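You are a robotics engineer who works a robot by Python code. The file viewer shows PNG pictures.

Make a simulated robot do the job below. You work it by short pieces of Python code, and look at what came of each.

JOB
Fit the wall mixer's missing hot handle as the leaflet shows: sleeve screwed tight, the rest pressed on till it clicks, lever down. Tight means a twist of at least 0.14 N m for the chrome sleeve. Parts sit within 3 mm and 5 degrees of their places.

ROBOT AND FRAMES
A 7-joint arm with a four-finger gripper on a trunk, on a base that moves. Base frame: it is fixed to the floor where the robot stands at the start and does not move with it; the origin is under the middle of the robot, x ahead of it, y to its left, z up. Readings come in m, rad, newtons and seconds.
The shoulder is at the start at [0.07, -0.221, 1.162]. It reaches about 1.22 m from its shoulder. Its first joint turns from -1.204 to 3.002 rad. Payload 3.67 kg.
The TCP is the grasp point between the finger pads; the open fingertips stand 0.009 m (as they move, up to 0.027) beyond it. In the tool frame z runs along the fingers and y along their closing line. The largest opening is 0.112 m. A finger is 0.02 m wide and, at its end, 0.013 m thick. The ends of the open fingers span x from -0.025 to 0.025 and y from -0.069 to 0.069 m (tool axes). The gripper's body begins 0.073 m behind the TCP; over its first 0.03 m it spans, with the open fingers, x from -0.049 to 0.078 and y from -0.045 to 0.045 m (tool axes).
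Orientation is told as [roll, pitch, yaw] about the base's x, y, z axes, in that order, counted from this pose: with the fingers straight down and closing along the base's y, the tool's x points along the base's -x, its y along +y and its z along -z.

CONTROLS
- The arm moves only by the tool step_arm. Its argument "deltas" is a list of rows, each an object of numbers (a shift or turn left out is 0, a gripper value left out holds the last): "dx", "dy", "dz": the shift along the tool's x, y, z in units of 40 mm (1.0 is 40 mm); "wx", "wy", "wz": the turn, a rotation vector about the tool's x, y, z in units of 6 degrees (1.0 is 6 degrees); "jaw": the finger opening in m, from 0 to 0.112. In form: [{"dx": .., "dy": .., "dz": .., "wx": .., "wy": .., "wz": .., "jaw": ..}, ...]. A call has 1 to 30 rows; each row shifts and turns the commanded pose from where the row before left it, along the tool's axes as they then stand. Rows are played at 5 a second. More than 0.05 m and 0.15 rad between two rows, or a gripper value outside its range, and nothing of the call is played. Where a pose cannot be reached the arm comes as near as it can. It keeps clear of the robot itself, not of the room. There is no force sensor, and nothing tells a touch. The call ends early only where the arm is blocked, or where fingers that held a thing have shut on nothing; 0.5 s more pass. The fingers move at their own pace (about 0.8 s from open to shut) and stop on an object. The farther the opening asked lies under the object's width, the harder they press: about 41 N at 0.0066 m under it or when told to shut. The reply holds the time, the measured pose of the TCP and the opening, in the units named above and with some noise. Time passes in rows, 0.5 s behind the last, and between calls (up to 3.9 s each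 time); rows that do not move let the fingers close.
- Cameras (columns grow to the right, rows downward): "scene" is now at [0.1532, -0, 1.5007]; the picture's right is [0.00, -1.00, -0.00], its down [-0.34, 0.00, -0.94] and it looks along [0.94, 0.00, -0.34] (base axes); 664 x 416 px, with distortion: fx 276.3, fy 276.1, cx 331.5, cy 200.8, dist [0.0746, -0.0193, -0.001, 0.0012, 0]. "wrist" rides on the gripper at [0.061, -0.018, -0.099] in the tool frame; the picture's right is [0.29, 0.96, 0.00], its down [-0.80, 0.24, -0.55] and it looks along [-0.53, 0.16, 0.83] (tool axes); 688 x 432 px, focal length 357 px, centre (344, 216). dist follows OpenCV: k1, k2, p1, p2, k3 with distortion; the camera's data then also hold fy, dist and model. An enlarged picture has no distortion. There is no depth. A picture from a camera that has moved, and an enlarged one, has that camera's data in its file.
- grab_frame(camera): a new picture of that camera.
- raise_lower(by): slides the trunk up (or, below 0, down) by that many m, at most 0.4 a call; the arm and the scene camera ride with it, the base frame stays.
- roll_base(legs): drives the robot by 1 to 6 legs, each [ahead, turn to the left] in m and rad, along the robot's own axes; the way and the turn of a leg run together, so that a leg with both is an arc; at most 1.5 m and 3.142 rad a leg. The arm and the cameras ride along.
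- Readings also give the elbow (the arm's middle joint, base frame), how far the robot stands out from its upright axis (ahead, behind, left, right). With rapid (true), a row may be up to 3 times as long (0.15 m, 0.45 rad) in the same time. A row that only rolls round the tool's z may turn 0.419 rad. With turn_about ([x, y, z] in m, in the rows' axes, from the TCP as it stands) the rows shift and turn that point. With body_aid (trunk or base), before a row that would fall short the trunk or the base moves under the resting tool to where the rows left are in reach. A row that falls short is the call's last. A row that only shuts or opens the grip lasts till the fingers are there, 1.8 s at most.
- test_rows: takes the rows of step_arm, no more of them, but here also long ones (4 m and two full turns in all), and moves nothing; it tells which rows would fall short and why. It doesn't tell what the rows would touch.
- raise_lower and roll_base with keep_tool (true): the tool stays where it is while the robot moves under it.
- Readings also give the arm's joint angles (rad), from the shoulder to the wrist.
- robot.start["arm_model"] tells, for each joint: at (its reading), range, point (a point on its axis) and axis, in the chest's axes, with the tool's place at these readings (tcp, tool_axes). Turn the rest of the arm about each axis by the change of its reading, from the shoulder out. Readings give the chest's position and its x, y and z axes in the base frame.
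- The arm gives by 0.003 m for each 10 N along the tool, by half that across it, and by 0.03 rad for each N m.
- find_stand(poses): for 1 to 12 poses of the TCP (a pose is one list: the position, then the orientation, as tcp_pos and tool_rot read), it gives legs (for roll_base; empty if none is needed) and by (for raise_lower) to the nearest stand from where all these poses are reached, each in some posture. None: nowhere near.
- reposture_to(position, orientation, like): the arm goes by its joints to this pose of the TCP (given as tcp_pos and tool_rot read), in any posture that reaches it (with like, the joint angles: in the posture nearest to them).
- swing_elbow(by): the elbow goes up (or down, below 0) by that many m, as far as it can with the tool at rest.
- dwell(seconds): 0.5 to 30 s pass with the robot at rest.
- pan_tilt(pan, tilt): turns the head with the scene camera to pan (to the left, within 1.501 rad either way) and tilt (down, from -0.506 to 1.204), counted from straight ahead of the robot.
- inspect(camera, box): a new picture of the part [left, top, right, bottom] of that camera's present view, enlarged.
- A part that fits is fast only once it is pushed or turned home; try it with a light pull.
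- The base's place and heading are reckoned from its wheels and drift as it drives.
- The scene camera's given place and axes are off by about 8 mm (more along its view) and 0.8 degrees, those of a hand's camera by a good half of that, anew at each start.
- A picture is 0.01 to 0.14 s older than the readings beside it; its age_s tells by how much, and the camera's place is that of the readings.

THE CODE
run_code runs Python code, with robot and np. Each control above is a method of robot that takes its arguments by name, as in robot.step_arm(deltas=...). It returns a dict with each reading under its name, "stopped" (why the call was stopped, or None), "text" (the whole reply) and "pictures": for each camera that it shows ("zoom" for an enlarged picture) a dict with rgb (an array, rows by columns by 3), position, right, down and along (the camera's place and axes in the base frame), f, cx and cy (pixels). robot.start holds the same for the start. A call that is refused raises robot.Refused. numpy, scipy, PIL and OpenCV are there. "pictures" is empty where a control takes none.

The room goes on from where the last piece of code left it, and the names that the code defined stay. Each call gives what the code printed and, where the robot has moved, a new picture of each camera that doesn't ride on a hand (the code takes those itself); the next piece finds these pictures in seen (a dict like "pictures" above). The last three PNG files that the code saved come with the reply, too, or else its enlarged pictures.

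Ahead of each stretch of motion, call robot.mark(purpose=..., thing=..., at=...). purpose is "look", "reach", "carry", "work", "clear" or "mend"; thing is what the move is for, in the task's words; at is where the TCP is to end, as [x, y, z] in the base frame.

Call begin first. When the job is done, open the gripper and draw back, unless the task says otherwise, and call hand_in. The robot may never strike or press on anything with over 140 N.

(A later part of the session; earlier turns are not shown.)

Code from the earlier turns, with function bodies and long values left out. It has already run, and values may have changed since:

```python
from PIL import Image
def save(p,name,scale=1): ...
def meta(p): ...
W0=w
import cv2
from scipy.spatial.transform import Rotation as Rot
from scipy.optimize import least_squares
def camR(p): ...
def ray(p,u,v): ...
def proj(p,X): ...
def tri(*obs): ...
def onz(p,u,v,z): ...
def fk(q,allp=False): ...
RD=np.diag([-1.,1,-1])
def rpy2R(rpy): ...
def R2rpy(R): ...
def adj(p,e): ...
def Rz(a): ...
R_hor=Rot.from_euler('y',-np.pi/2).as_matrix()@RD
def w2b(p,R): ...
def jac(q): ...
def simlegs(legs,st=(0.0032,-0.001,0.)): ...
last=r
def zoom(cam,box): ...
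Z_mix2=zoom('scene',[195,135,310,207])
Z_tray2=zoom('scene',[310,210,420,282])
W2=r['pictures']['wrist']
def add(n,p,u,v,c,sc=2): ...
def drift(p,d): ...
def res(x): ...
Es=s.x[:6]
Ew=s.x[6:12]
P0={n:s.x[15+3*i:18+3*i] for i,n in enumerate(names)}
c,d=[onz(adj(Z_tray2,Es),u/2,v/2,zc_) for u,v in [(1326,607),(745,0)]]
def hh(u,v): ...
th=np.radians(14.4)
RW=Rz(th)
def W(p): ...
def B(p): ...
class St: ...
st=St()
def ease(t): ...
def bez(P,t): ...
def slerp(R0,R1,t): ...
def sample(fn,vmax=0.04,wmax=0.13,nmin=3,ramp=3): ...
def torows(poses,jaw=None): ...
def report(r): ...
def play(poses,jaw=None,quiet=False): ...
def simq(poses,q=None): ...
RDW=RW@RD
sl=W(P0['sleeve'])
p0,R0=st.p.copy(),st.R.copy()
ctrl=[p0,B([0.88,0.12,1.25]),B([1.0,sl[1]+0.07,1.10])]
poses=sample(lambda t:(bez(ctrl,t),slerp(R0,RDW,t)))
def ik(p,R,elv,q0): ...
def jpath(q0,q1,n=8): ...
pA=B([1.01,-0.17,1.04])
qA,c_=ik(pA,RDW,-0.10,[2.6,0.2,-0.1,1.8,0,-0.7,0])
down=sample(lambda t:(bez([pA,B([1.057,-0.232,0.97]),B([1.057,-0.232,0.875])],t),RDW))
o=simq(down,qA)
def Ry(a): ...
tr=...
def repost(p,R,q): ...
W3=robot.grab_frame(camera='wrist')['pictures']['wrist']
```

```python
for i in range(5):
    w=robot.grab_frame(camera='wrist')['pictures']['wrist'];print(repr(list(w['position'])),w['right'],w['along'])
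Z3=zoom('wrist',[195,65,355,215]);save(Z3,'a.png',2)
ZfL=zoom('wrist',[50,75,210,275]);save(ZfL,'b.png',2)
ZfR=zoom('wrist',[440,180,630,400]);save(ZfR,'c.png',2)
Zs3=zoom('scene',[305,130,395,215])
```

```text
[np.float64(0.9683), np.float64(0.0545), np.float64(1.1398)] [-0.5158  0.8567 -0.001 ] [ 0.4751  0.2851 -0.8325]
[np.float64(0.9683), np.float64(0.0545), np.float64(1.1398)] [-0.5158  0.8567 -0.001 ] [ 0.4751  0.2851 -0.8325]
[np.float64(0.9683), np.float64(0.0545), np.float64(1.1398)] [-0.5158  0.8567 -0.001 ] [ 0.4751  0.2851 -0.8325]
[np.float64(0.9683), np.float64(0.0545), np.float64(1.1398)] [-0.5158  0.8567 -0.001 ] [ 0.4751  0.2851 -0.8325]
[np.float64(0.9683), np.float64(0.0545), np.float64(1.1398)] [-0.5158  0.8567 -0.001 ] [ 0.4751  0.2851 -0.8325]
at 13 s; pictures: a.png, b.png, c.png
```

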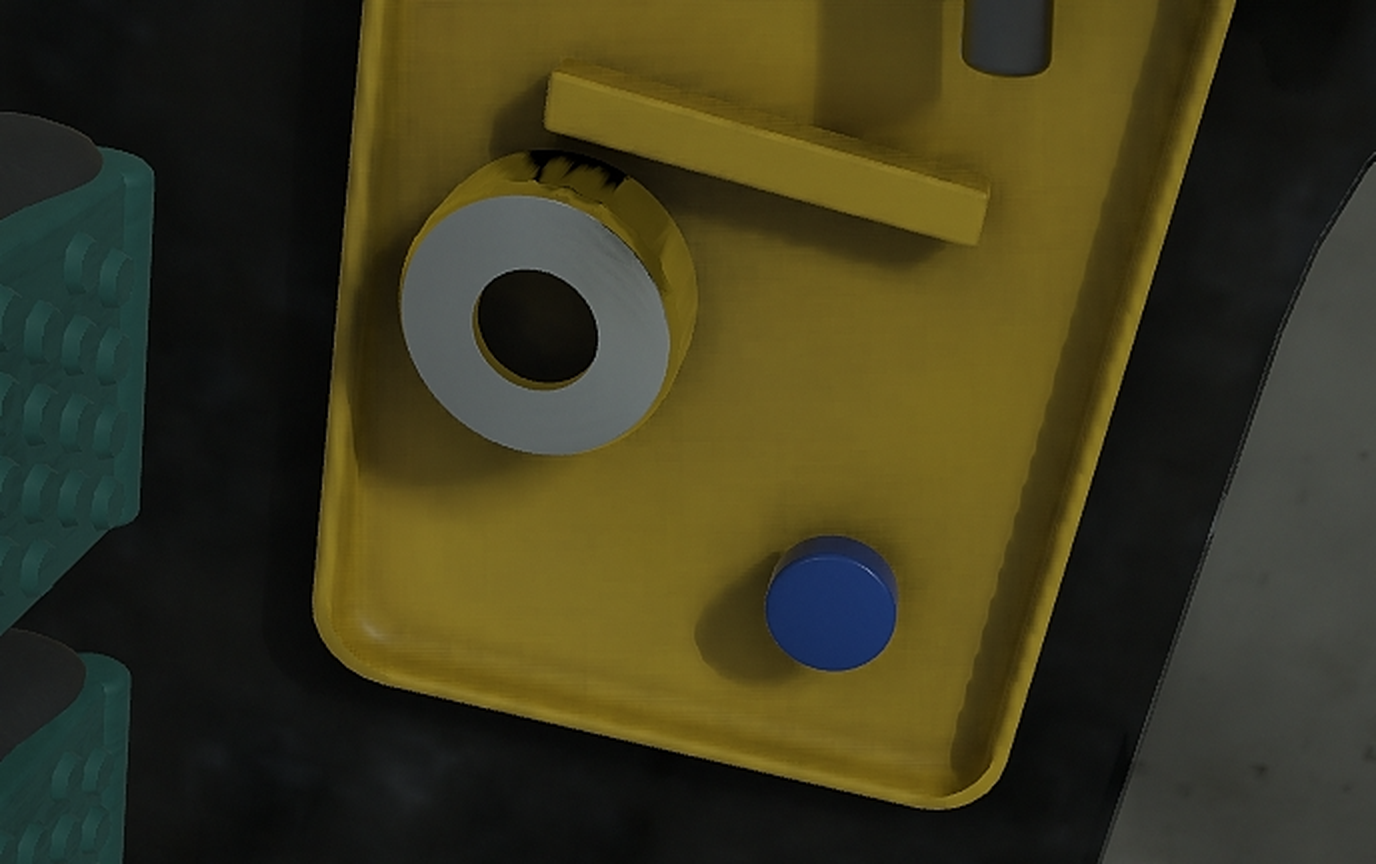

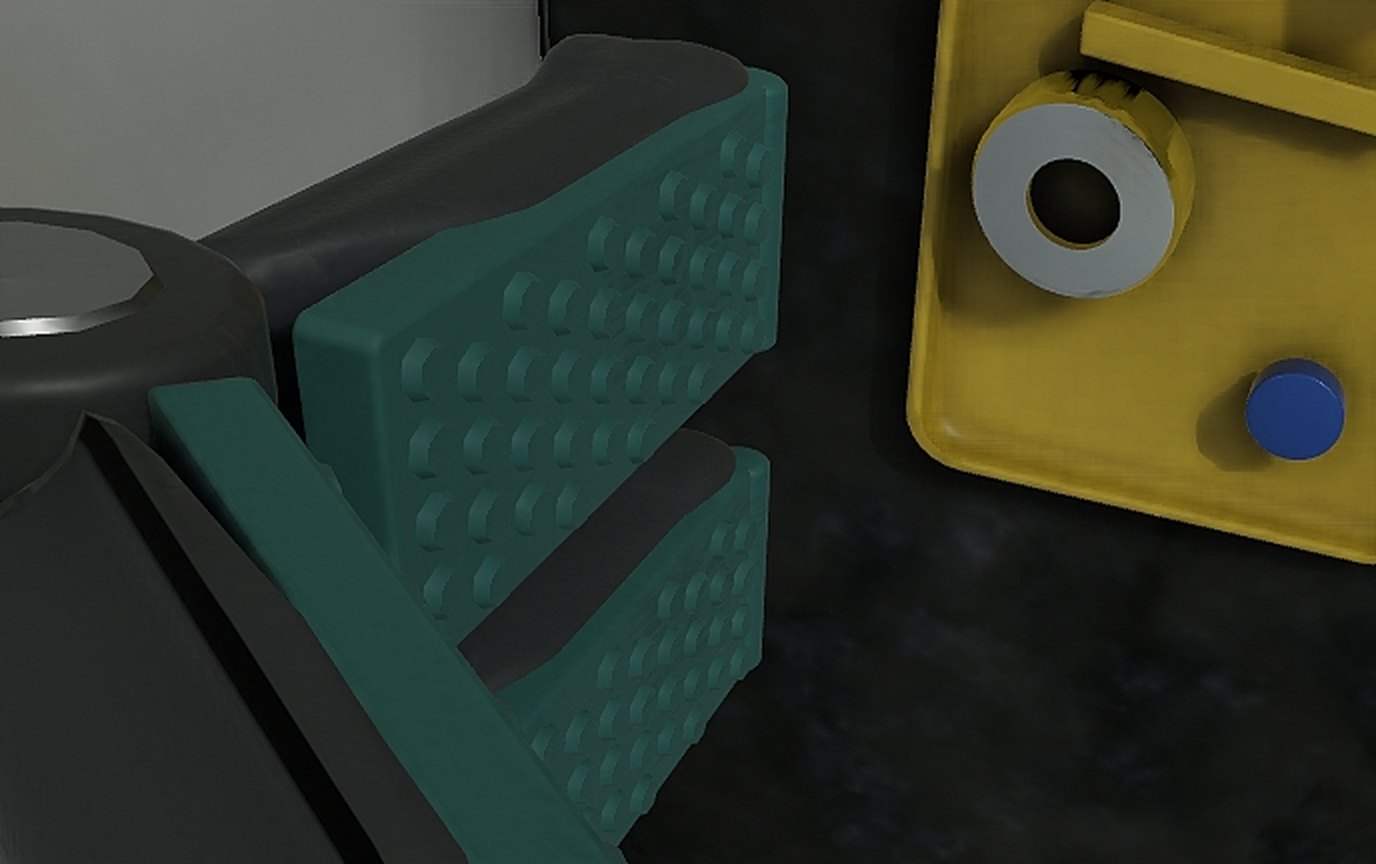

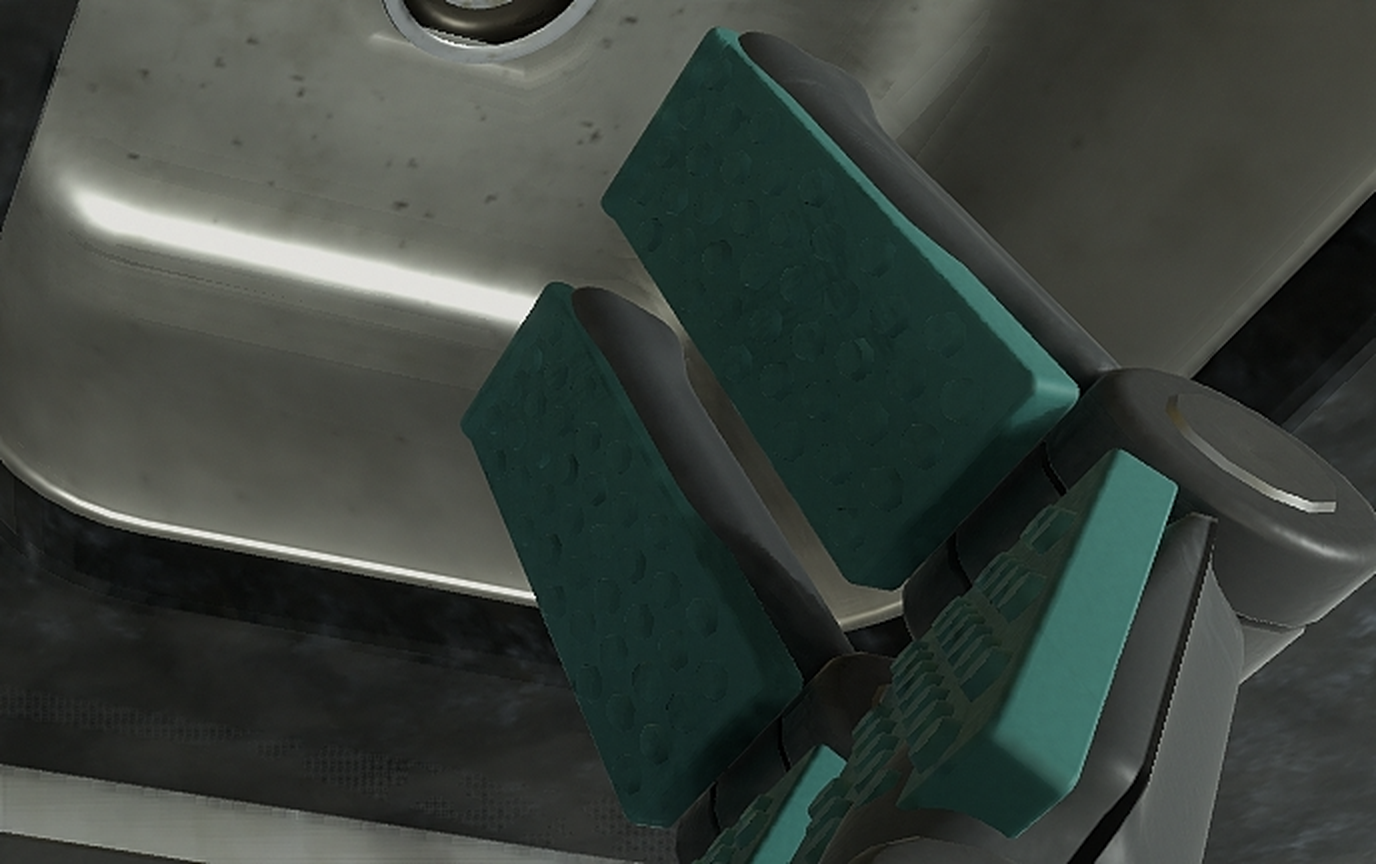

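```python
# nominal mount
Rm_list=[rpy2R(robot.start['tool_rot']).T@camR(W0),rpy2R([0,0.001,0.24]).T@camR(W2),rpy2R(st.last['tool_rot']).T@camR(W3),RDW.T@camR(W3)]
for R in Rm_list:print(R.T.ravel())
Rm0=Rot.from_matrix(np.array(Rm_list[:3])).mean().as_matrix();pm0=np.array([0.061,-0.018,-0.099])
def intool(p):
    q=dict(p);q['position']=pm0.copy();q['right'],q['down'],q['along']=Rm0.T;return q
def h(u,v,sc=2): return np.array([(u+.5)/sc-.5,(v+.5)/sc-.5])
FO=[(ZfL,-1,'o',1,'t',788,83),(ZfL,-1,'i',1,'t',777,347),(ZfL,-1,'i',-1,'t',771,458),(ZfL,-1,'o',-1,'t',761,660),(ZfL,-1,'o',1,'b',378,341),
(ZfR,1,'o',1,'t',714,26),(ZfR,1,'i',1,'t',600,207),(ZfR,1,'i',-1,'t',549,282),(ZfR,1,'o',-1,'t',459,426),(ZfR,1,'o',1,'b',1033,383),(ZfR,1,'i',1,'b',850,583),(ZfR,1,'o',-1,'b',628,822)]
def fres(e,g):
    xo,xi,yt,zt,yb,zb=g
    r=[(g-[0.025,0.005,0.0559,0.009,0.0565,-0.03])/[0.0004,0.0004,0.0003,0.0005,0.002,0.01]]
    for p,sy,io,sx,tb,u,v in FO:
        X=[sx*(xo if io=='o' else xi),sy*(yt if tb=='t' else yb),zt if tb=='t' else zb]
        r.append((proj(adj(intool(p),e),X)-h(u,v))/1.2)
    return np.concatenate(r)
s=least_squares(lambda x:np.concatenate([x[:3]/0.004,x[3:6]/0.007,fres(x[:6],x[6:])]),np.r_[np.zeros(6),0.025,0.005,0.0559,0.009,0.0565,-0.03])
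print(s.cost,s.x,np.sqrt(np.diag(np.linalg.inv(s.jac.T@s.jac))));print(s.fun.round(1));print(Ew)
Ew=s.x[:6].copy();G0=s.x[6:].copy()
print(W(tri((adj(Z3,Ew),*h(535,330)),(adj(Z_tray2,Es),*h(587,167)))[0]),tri((adj(Z3,Ew),*h(535,330)),(adj(Z_tray2,Es),*h(587,167)))[1])
print(W(tri((adj(Z3,Ew),*h(831,612)),(adj(Z_tray2,Es),*h(386,165)))[0]))
for n,u,v,z in [('sl',535,330,.865),('rib1',545,130,.853),('rib2',977,246,.853),('rim',335,330,.849),('edge',400,310,.865)]:print(n,W(onz(adj(Z3,Ew),*h(u,v),z)))
a,b=[W(onz(adj(W3,Ew),*h(*q),0.841)) for q in [(470,717),(1020,802)]];print(a,b,np.degrees(np.arctan2(*(b-a)[[1,0]])))
a,b=[W(onz(adj(W3,Ew),*h(*q),0.841)) for q in [(245,0),(252,170)]];print(a,b)
```

```text
[ 0.2881  0.9576  0.0008 -0.7982  0.2406 -0.5524 -0.5292  0.1585  0.8337]
[ 0.2873  0.9578  0.0004 -0.7966  0.2392 -0.5552 -0.5319  0.1592  0.8318]
[ 0.2888  0.9574  0.     -0.7968  0.2404 -0.5543 -0.5307  0.1601  0.8323]
[ 0.2865  0.9581  0.001  -0.7973  0.2391 -0.5541 -0.5311  0.158   0.8325]
8.573129070643972 [-0.0005 -0.0037 -0.0013  0.0024  0.0055  0.0114  0.0248  0.005   0.0559  0.009   0.0577 -0.0348] [0.0004 0.0005 0.0008 0.003  0.0027 0.001  0.0002 0.0001 0.0003 0.0005 0.0003 0.0006]
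[-0.1 -0.9 -0.3  0.3  0.8  1.6 -0.5 -0.1  0.  -0.   0.6 -0.5 -0.1  0.3 -0.3 -0.6  0.1  0.6  0.6 -0.1 -0.1 -0.2 -0.5  1.2 -0.  -0.7  0.3  0.7  0.5
 -0.9  1.5 -0.9 -1.6  1.1 -0.4 -0.3]
[ 0.0032 -0.0026 -0.0007  0.005   0.004   0.0084]
[ 1.0569 -0.2322  0.8664] [0.0003, 0.0003]
[ 1.0923 -0.1846  0.8566]
sl [ 1.0573 -0.2326  0.865 ]
rib1 [ 1.0342 -0.237   0.853 ]
rib2 [ 1.0332 -0.1774  0.853 ]
rim [ 1.0716 -0.2626  0.849 ]
edge [ 1.0595 -0.2505  0.865 ]
[ 1.3982 -0.2088  0.841 ] [1.3929 0.2085 0.841 ] 90.72177345239069
[ 1.0027 -0.3346  0.841 ] [ 1.0633 -0.3346  0.841 ]
at 13 s; pictures: none, as the robot has not moved
```

```python
A_=adj(Z3,Ew);B_=adj(Z_tray2,Es)
for a,b in [((545,130),(637,239)),((977,246),(457,301)),((552,72),(652,256)),((990,190),(471,320))]:
    X,e=tri((A_,*h(*a)),(B_,*h(*b)));print(W(X),e)
def circ(c,n,r,m=120):
    n=np.array(n,float);n/=np.linalg.norm(n);a=np.cross(n,[0,1,0.01]);a/=np.linalg.norm(a);b=np.cross(n,a);t=np.linspace(0,2*np.pi,m,endpoint=False)
    return np.array(c)+r*(np.outer(np.cos(t),a)+np.outer(np.sin(t),b))
def over(p,sets,name,sc=2,gain=1.0):
    im=cv2.resize(np.clip(np.asarray(p['rgb'])*gain,0,255).astype(np.uint8),None,fx=sc,fy=sc,interpolation=cv2.INTER_CUBIC)
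    cols=[(255,0,0),(0,255,0),(0,200,255),(255,0,255),(255,255,0),(255,255,255)]
    for i,X in enumerate(sets):
        for u,v in np.atleast_2d(proj(p,X)):
            if abs(u)<5000 and abs(v)<5000: cv2.circle(im,(int(round(((u+.5)*sc-.5)*8)),int(round(((v+.5)*sc-.5)*8))),10,cols[i%6],-1,cv2.LINE_AA,3)
    Image.fromarray(im).save(name)
c0=B([1.057,-0.2323,0.866]);up=np.array([0,0,1.])
sets=[circ(c0,up,0.008),circ(c0,up,0.0175),circ(c0-up*0.02,up,0.019)]
for z in (0.847,0.852):
    a=onz(A_,*h(372,0),z);b=onz(A_,*h(322,600),z);sets.append(np.linspace(a+(a-b),b,80))
over(A_,sets,'a.png');over(B_,sets,'b.png')
```

```text
[ 1.0336 -0.2364  0.8557] [0.0003, 0.0003]
[ 1.0327 -0.1774  0.8553] [0.0002, 0.0002]
[ 1.026  -0.2367  0.8553] [0.0001, 0.0001]
[ 1.0249 -0.1777  0.8546] [0.0001, 0.0001]
at 13 s; pictures: a.png, b.png
```

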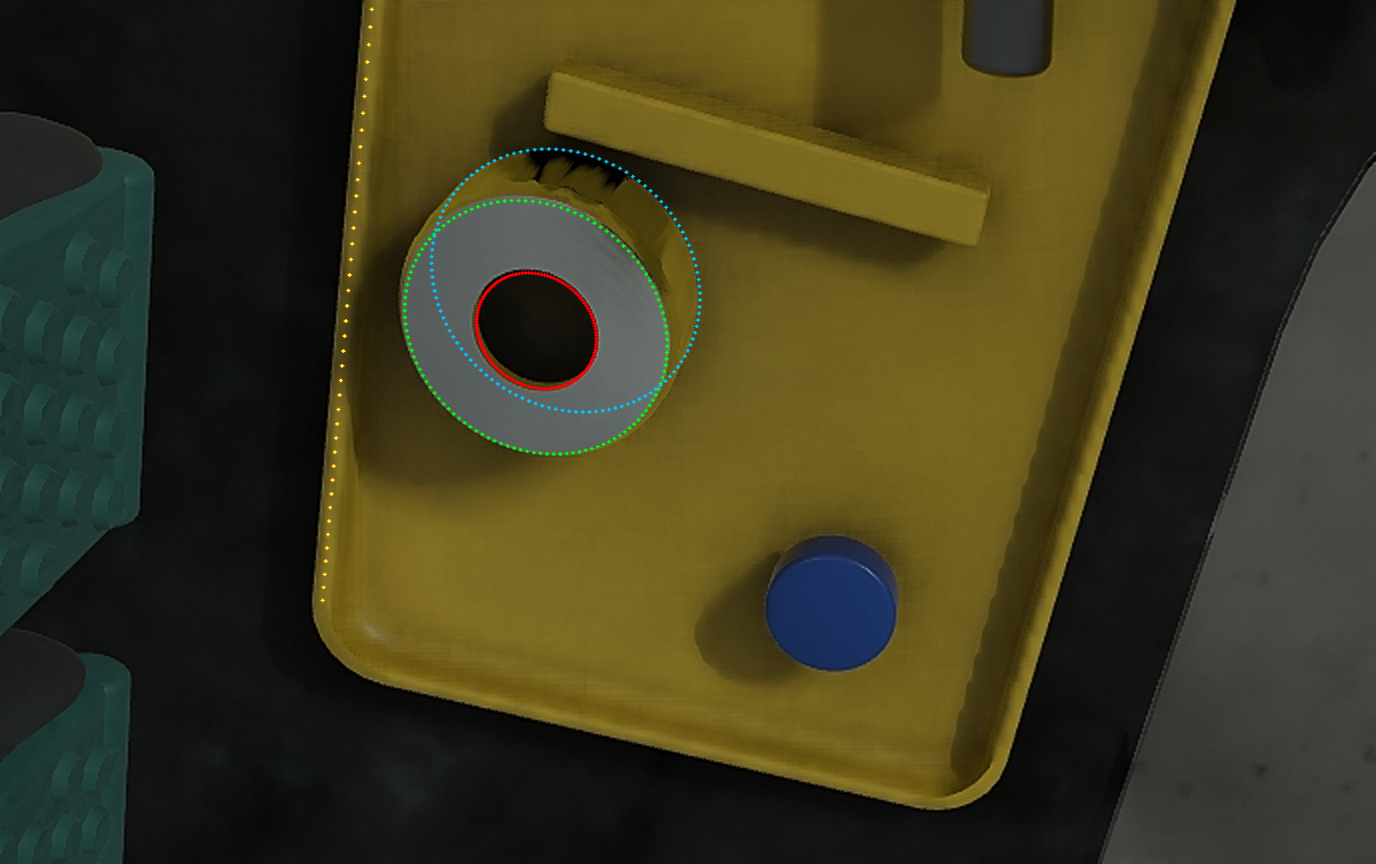

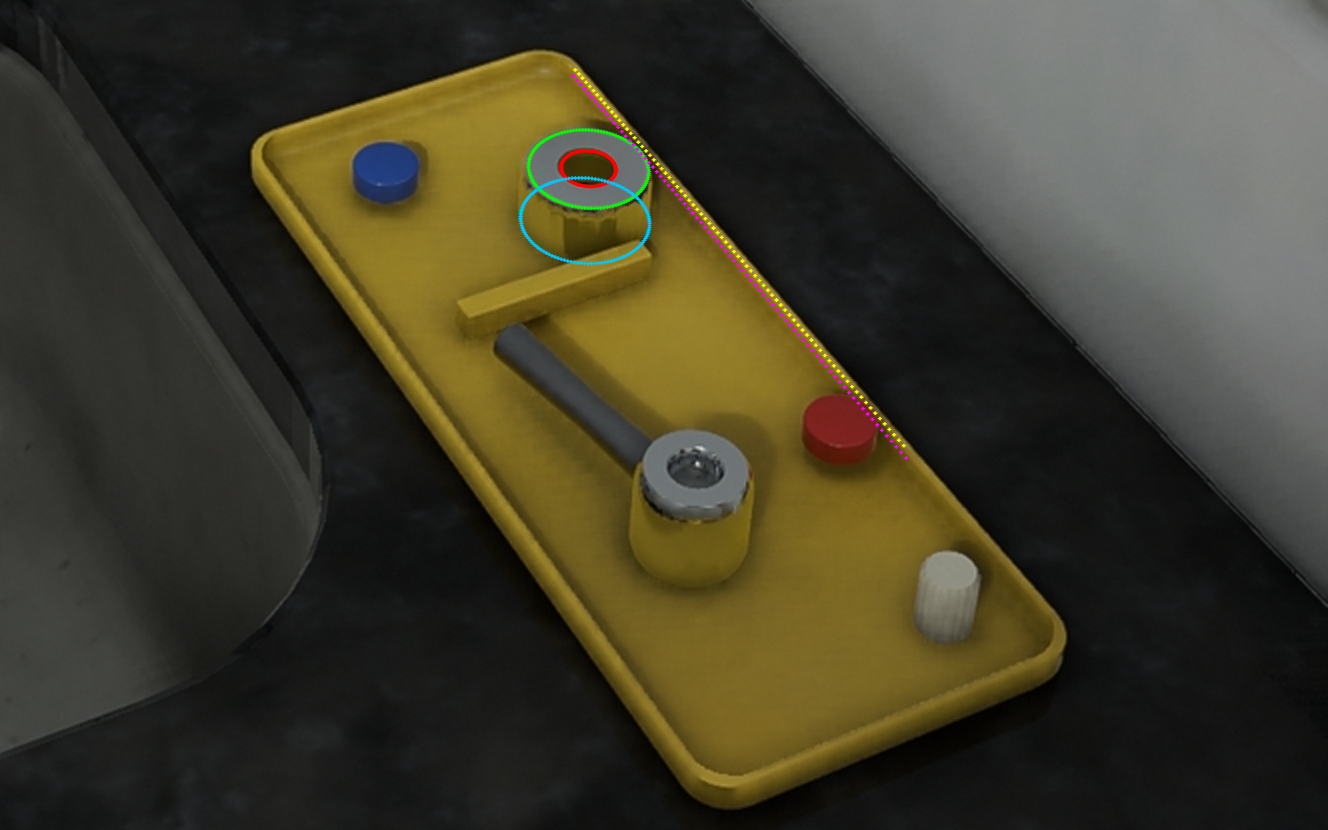

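```python
Rg=RW@Rz(np.radians(-12))@RD
p0,R0=st.p.copy(),st.R.copy()
ctrl=[p0,B([1.057,-0.2323,0.98]),B([1.057,-0.2323,0.905])]
poses=sample(lambda t:(bez(ctrl,t),slerp(R0,Rg,t)),vmax=0.03)
r=play(poses,jaw=0.052)
VIEWS=[]
def snap(name='a.png',sc=2):
    w=robot.grab_frame(camera='wrist')['pictures']['wrist'];w=dict(w);w['cmd']=(st.p.copy(),st.R.copy());w['read']={k_:v for k_,v in st.last.items() if k_!='pictures'}
    VIEWS.append(w)
    Rt=camR(w)@Rm0.T;pt=np.array(w['position'])-Rt@pm0
    print('cam-derived tcp err (tool mm)',(st.R.T@(pt-st.p)*1000).round(1),'mrad',(Rot.from_matrix(st.R.T@Rt).as_rotvec()*1000).round(1))
    Cp=np.array(st.last['chest position']);CR=np.array(st.last['chest axes']).T;p_,R_=fk(np.array(st.last['joint angles']))
    print('fk tcp err (tool mm)',(st.R.T@(CR@p_+Cp-st.p)*1000).round(1),'mrad',(Rot.from_matrix(st.R.T@CR@R_).as_rotvec()*1000).round(1))
    if name: save(w,name,sc)
    return w
W4=snap();Z4=zoom('wrist',[270,90,420,240])
over(adj(Z4,Ew),sets[:3],'b.png')
```

```text
t 14.7 stopped None | cmdW [ 1.057  -0.2323  0.905 ] measW [ 1.0576 -0.2328  0.9053] | err tool mm [-0.7 -0.4 -0.3] mrad [-1.  -2.   0.9] | grip 0.0528
   q [2.346, 0.183, -0.201, 1.698, 0.031, -0.628, -0.098] elbowW [ 0.7585 -0.1394  1.4934] chest [0.2475, 0.2591, 1.1626]
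cam-derived tcp err (tool mm) [-1.  -1.7 -1.6] mrad [-0.7 -2.9  0.2]
fk tcp err (tool mm) [-2.1 -0.7 -1.7] mrad [-0.5 -4.   0.7]
at 15 s; pictures: scene, a.png, b.png
```

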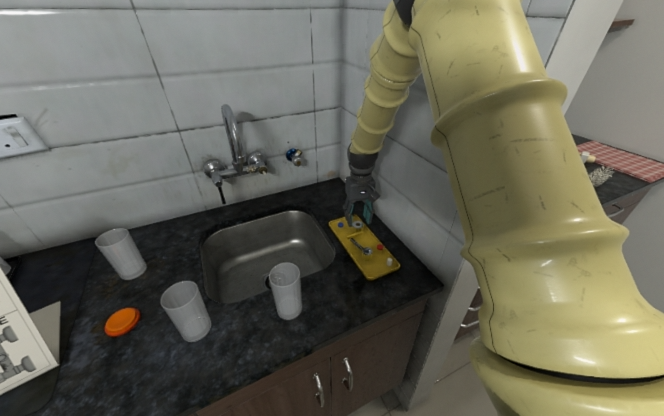

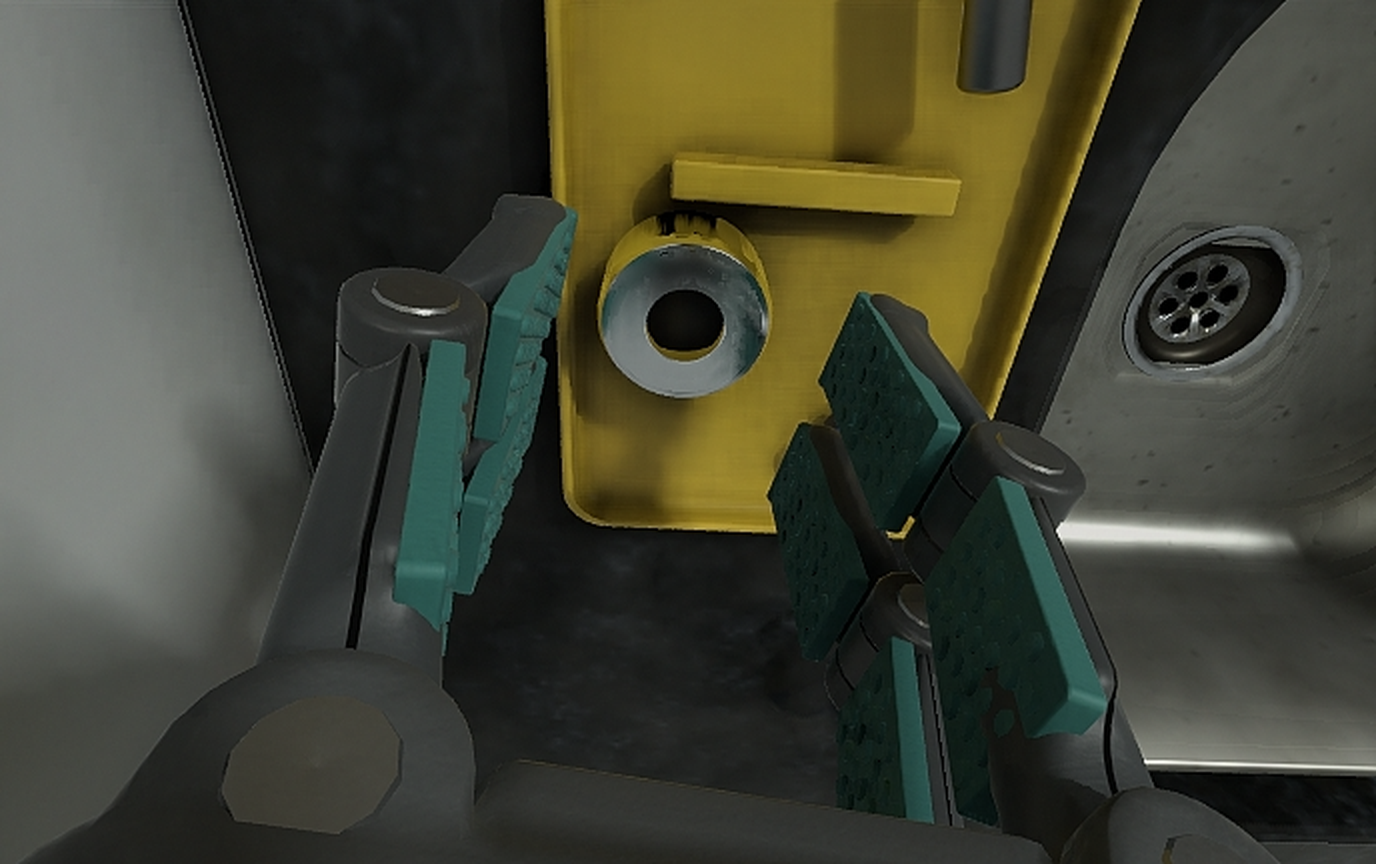

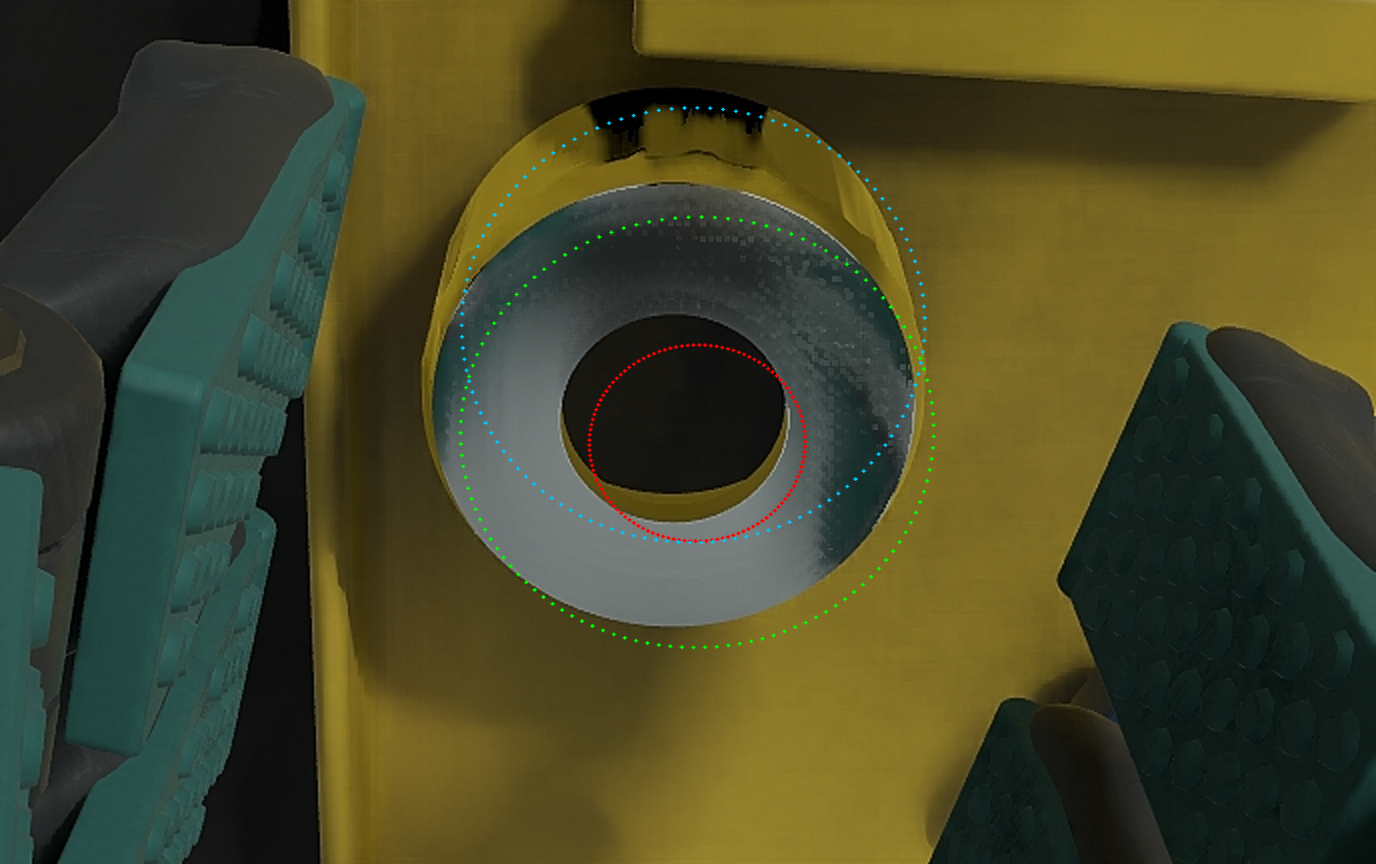

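```python
from scipy.ndimage import map_coordinates, gaussian_filter
def TC(p): return adj(intool(p),Ew)     # calibrated wrist camera in the tool frame
def atpose(p,pose):
    q=TC(p);R=pose[1]@camR(q);q['position']=pose[1]@q['position']+pose[0];q['right'],q['down'],q['along']=R.T;return q
def arc(c,n,r,a0=0,a1=360,m=90,ref=(1,0,0)):
    n=np.array(n,float);n/=np.linalg.norm(n);a=np.array(ref,float)-n*np.dot(ref,n);a/=np.linalg.norm(a);b=np.cross(n,a);t=np.radians(np.linspace(a0,a1,m))
    return np.array(c)+r*(np.outer(np.cos(t),a)+np.outer(np.sin(t),b))
def edges(p,X,w,sig=0.9,thr=3):
    im=gaussian_filter(np.asarray(p['rgb'],float),(sig,sig,0));uv=proj(p,X);t=np.gradient(uv,axis=0);t/=np.linalg.norm(t,axis=1)[:,None];n=np.stack([t[:,1],-t[:,0]],1)
    s=np.arange(-w,w+.01,0.25);P=uv[:,None]+n[:,None]*s[None,:,None]
    V=np.stack([map_coordinates(im[...,c],[P[...,1],P[...,0]],order=3,mode='nearest') for c in range(3)],-1)
    g=np.linalg.norm(np.gradient(V,0.25,axis=1),axis=2);j=(g*np.exp(-(s/w)**2*0.7)).argmax(1);gm=g[np.arange(len(j)),j]
    H_,W_=im.shape[:2];ok=(gm>thr)&(j>0)&(j<len(s)-1)&(uv[:,0]>2)&(uv[:,0]<W_-3)&(uv[:,1]>2)&(uv[:,1]<H_-3)
    return uv+n*s[j][:,None],n,ok
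def fitedges(model,x0,ws=(10,5,3,2),prior=None,thr=3,verbose=True):
    x=np.array(x0,float)
    for w in ws:
        E=[edges(p,X,w,thr=thr) for p,X in model(x)]
        def f(x):
            r=[(((proj(p,X)-e)*n).sum(1))[ok] for (p,X),(e,n,ok) in zip(model(x),E)]
            r=np.concatenate(r);c=max(0.6,w/5);r=np.sign(r)*c*np.sqrt(np.log1p((r/c)**2))
            return np.concatenate([r,prior(x)]) if prior else r
        s=least_squares(f,x,x_scale=1e-3);x=s.x
    if verbose: print('n',len(s.fun),'rms',round(float(np.sqrt(np.mean(s.fun**2))),2))
    return x
def atz(p,u,v,z): return onz(p,*h(u,v),z)
# radii from the far view
x=fitedges(lambda x:[(A_,arc([x[0],x[1],0.8664],up,x[2])),(A_,arc([x[0],x[1],0.8664],up,x[3]))],[c0[0],c0[1],0.0083,0.0178],ws=(3,2));print(W([x[0],x[1],0.8664]),x[2:]*1000);rh,rf=x[2:]
T4=TC(Z4)
m=lambda x:[(T4,arc(x[:3],[x[3],x[4],1],x[5])),(T4,arc(x[:3],[x[3],x[4],1],rf))]
x=fitedges(m,[*atz(T4,675,420,0.038),0,0,rh]);print(x*1000);sl_t=x[:3].copy()
over(T4,[X for _,X in m(x)],'a.png')
print('sleeve by cmd',W(st.p+st.R@sl_t))
W3['cmd']=(pA,RDW)
print(W(tri((atpose(Z3,W3['cmd']),*h(535,330)),(atpose(Z4,W4['cmd']),*proj(T4,sl_t)))[0]))
def onplane(p,u,v,ax,val):
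    o,d=ray(p,*h(u,v));return o+d*(val-o[ax])/d[ax]
print('tips',onplane(T4,366,94,0,.0248),onplane(T4,1172,323,0,.0248),onplane(T4,1056,585,0,.005),onplane(T4,1001,699,0,-.005),onplane(TC(W4),768,494,0,-.0248))
```

```text
n 180 rms 0.24
[ 1.0567 -0.2324  0.8664] [ 8.3441 17.8345]
n 180 rms 0.32
[ 2.2398 -0.4427 41.4743  5.8937 -6.3295  8.3929]
sleeve by cmd [ 1.0547 -0.2323  0.8635]
[ 1.0548 -0.2323  0.8637]
tips [ 0.0248 -0.0262  0.0253] [0.0248 0.026  0.0253] [0.005  0.0261 0.0251] [-0.005   0.026   0.0255] [-0.0248  0.0264  0.0262]
at 15 s; pictures: a.png
```

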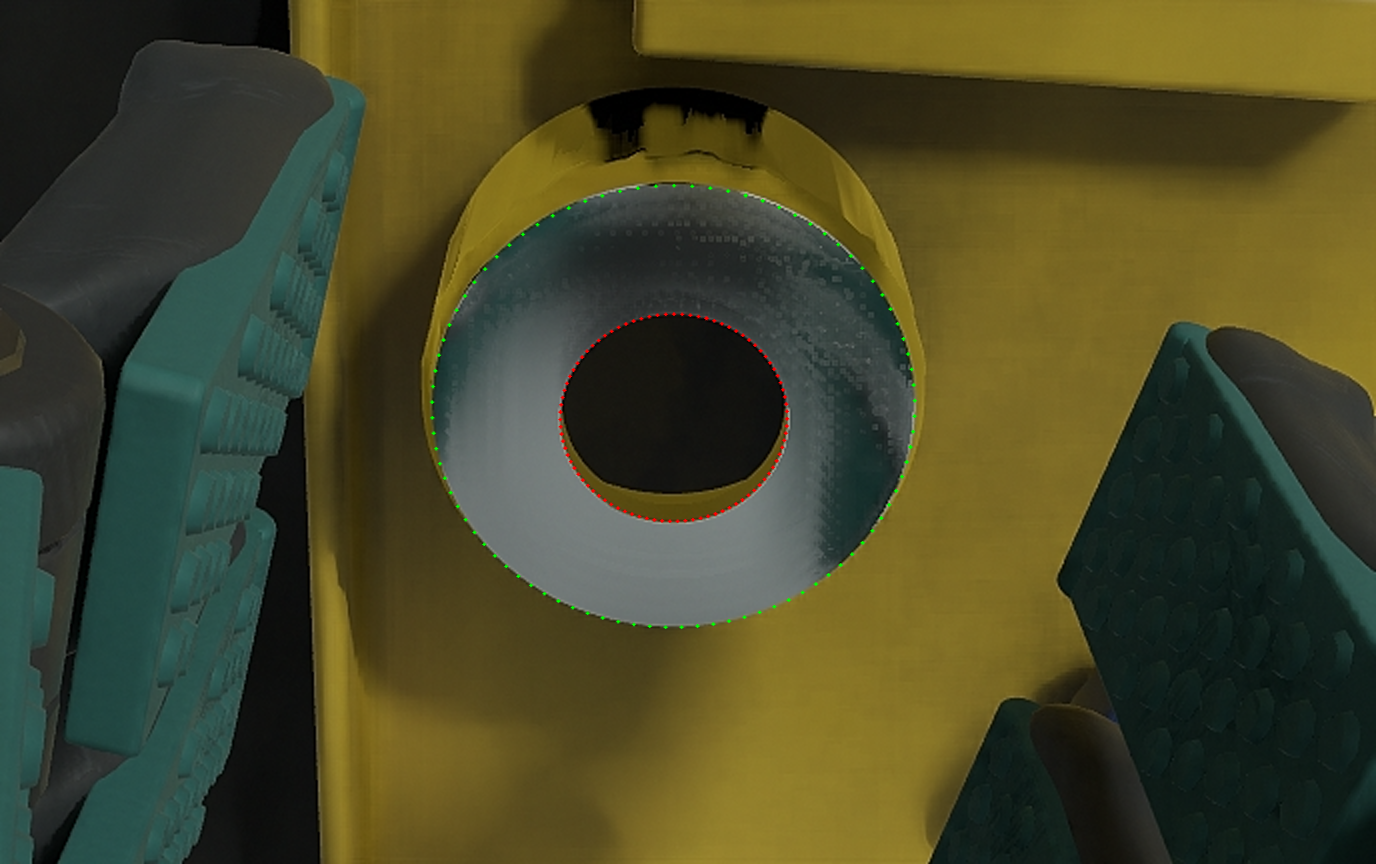

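```python
def line(p1,R1=None,vmax=0.02,wmax=0.13,nmin=2,ramp=2):
    p0,R0=st.p.copy(),st.R.copy();R1=R0 if R1 is None else R1
    return sample(lambda t:((1-t)*p0+t*np.array(p1),slerp(R0,R1,t)),vmax=vmax,wmax=wmax,nmin=nmin,ramp=ramp)
p0,R0=st.p.copy(),st.R.copy()
ctrl=[p0,p0+R0@[0.0019,-0.0003,0.008],p0+R0@[0.0019,-0.0003,0.028]]
poses=sample(lambda t:(bez(ctrl,t),R0),vmax=0.012,ramp=2)
poses=poses+[poses[-1]]*2
r=play(poses,jaw=[None]*(len(poses)-1)+[0.028])
W5=snap();Z5=zoom('wrist',[260,110,430,280]);T5=TC(Z5)
rf=0.018;rh=0.00847
m=lambda x:[(T5,arc(x[:3],[x[3],x[4],1],rh)),(T5,arc(x[:3],[x[3],x[4],1],rf,-50,50)),(T5,arc(x[:3],[x[3],x[4],1],rf,130,230))]
x=fitedges(m,[0,0,0.0145,0,0],ws=(15,8,4,2));print(x*1000)
over(T5,[X for _,X in m(x)],'b.png')
```

```text
t 16.2 stopped None | cmdW [ 1.0551 -0.2322  0.877 ] measW [ 1.0556 -0.2335  0.8796] | err tool mm [-0.8 -1.2 -2.6] mrad [ 7.  -1.  -0.1] | grip 0.036
   q [2.306, 0.185, -0.197, 1.696, 0.031, -0.593, -0.098] elbowW [ 0.7716 -0.138   1.4767] chest [0.2443, 0.2597, 1.1616]
cam-derived tcp err (tool mm) [-1.9 -1.  -3.2] mrad [ 7.6 -2.  -0.6]
fk tcp err (tool mm) [ 0.8 -0.6 -1.9] mrad [ 6.8 -1.9 -0.6]
n 246 rms 0.34
[ 0.0045 -0.2118 16.4938 13.0151 14.0259]
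at 16 s; pictures: scene, a.png, b.png
```

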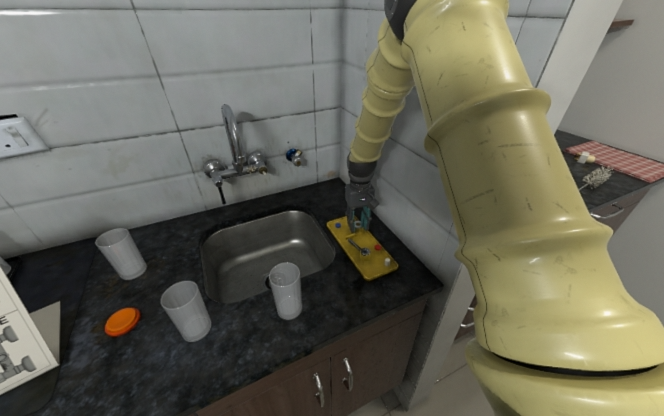

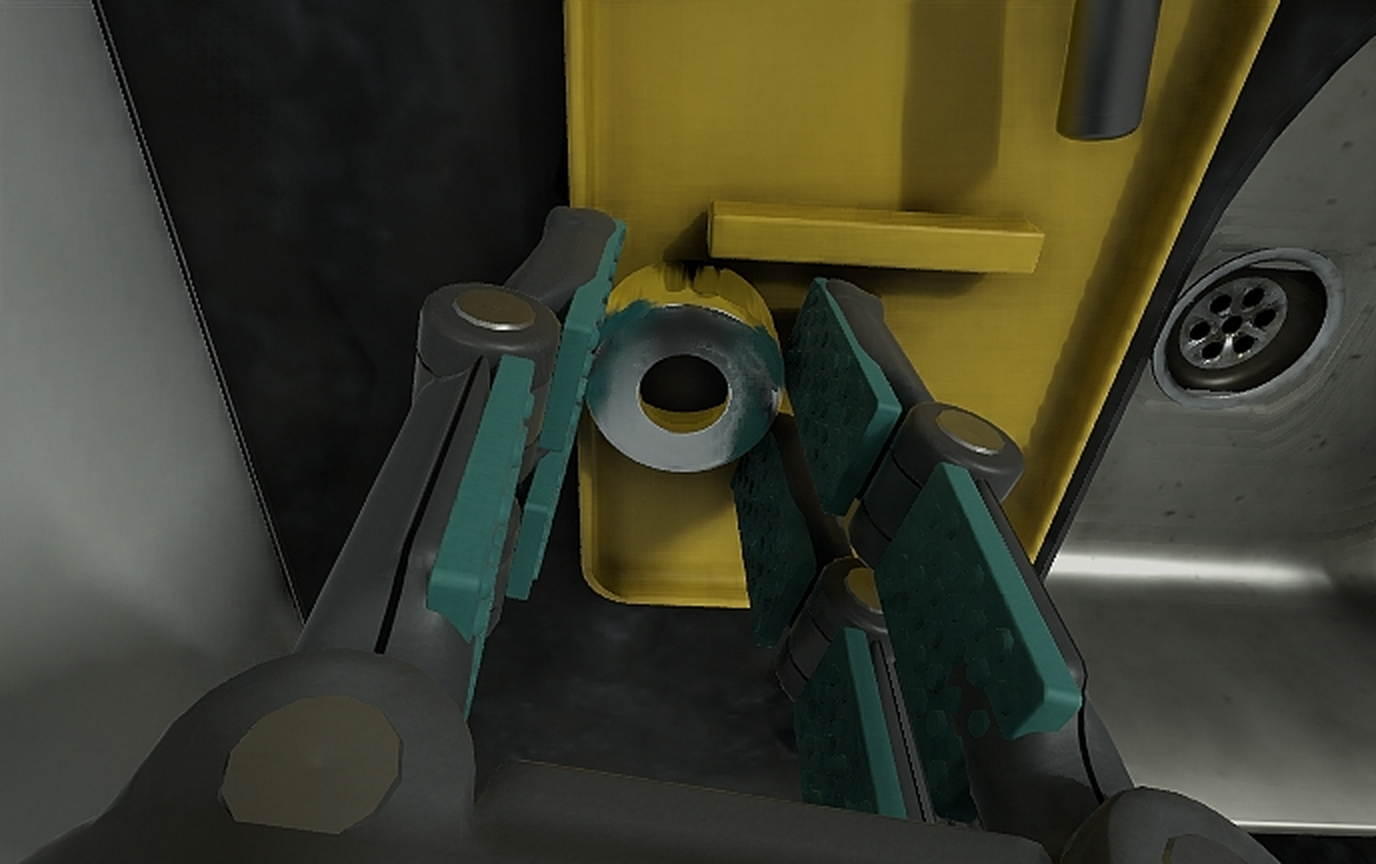

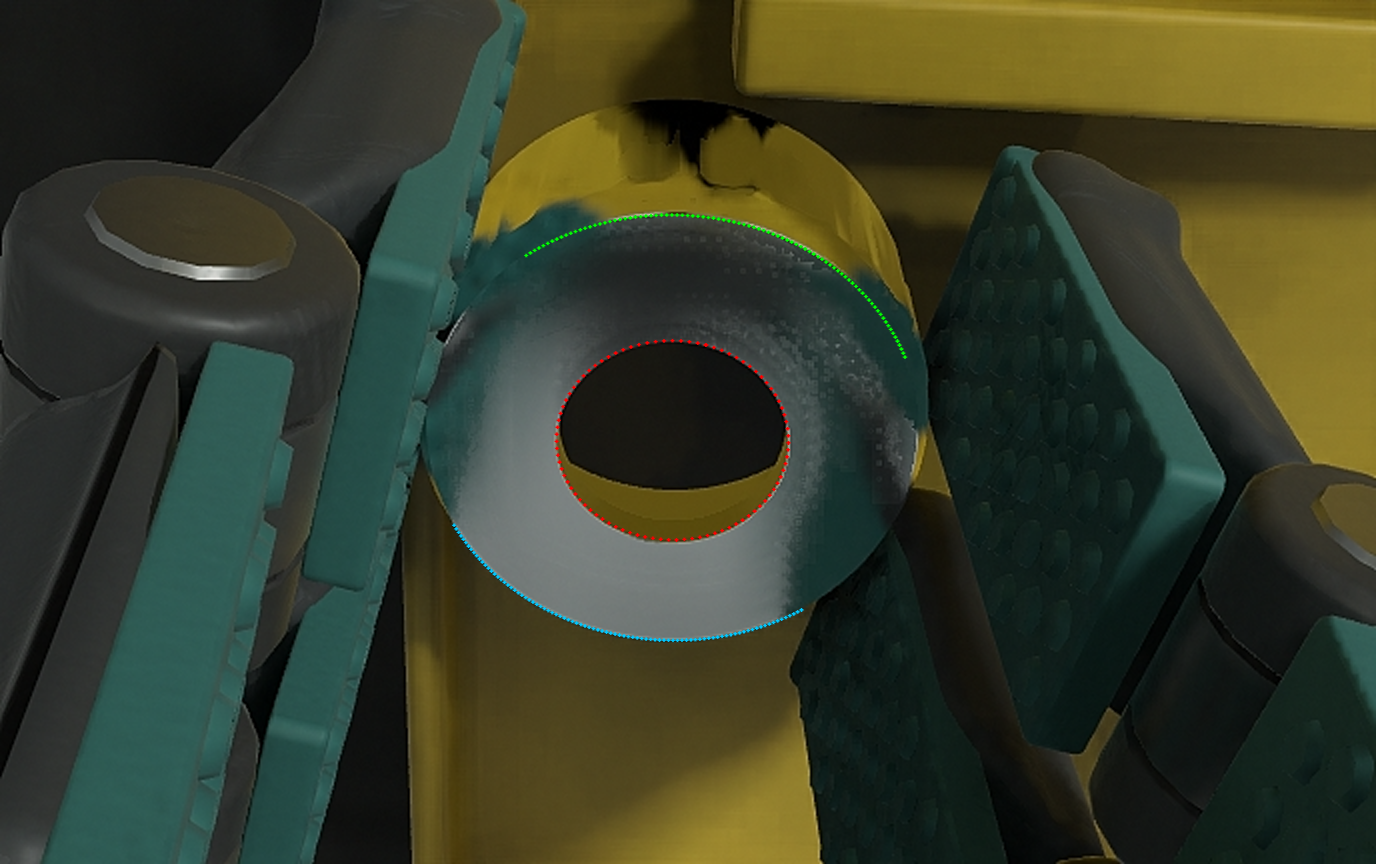

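```python
for l in st.log: print(l[2]['robot x, y, heading'],l[2]['chest position'],l[2]['chest axes'],l[2]['head pan, tilt'],l[2]['trunk travel left (down, up)'])
Zm5=zoom('scene',[195,135,310,207]);print(meta(Zm5));print(meta(Z_mix2))
def shift(a,b):
    g=lambda p:cv2.cvtColor(np.asarray(p['rgb']),cv2.COLOR_RGB2GRAY).astype(np.float32)
    return cv2.phaseCorrelate(g(a),g(b),cv2.createHanningWindow(g(a).shape[::-1],cv2.CV_32F))
print(shift(Z_mix2,Zm5),proj(Zm5,P0['stem'])-proj(Z_mix2,P0['stem']))
Zt5=zoom('scene',[320,195,400,245]);save(Zt5,'a.png',2)
```

```text
[0.2445, 0.261, 0.242] [0.2474, 0.2592, 1.1625] [[0.9717, 0.2364, -0.0002], [-0.2364, 0.9717, 0.0004], [0.0003, -0.0003, 1.0]] [-0.421, 0.62] [-0.61, 0.23]
[0.2445, 0.261, 0.242] [0.2475, 0.2591, 1.1626] [[0.9717, 0.2364, -0.0002], [-0.2364, 0.9717, 0.0004], [0.0003, -0.0004, 1.0]] [-0.421, 0.62] [-0.61, 0.23]
[0.2445, 0.261, 0.242] [0.2443, 0.2597, 1.1616] [[0.9717, 0.2363, 0.0002], [-0.2363, 0.9717, 0.0002], [-0.0001, -0.0002, 1.0]] [-0.421, 0.62] [-0.61, 0.23]
{'position': [0.3888, 0.2539, 1.4737], 'right': [-0.1817, -0.9833, -0.0003], 'down': [-0.5714, 0.1058, -0.8138], 'along': [0.8003, -0.1477, -0.5811], 'f': 1597.7, 'cx': 782.6, 'cy': 379.0, 'age_s': 0.048}
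{'position': [0.3891, 0.2543, 1.4736], 'right': [-0.1815, -0.9834, 0.0], 'down': [-0.5716, 0.1055, -0.8137], 'along': [0.8002, -0.1477, -0.5813], 'f': 1597.7, 'cx': 782.6, 'cy': 379.0, 'age_s': 0.026}
((-0.2156612639257105, 0.6632003011242773), 0.9165961788057136) [-0.7008  0.3654]
at 16 s; pictures: a.png
```

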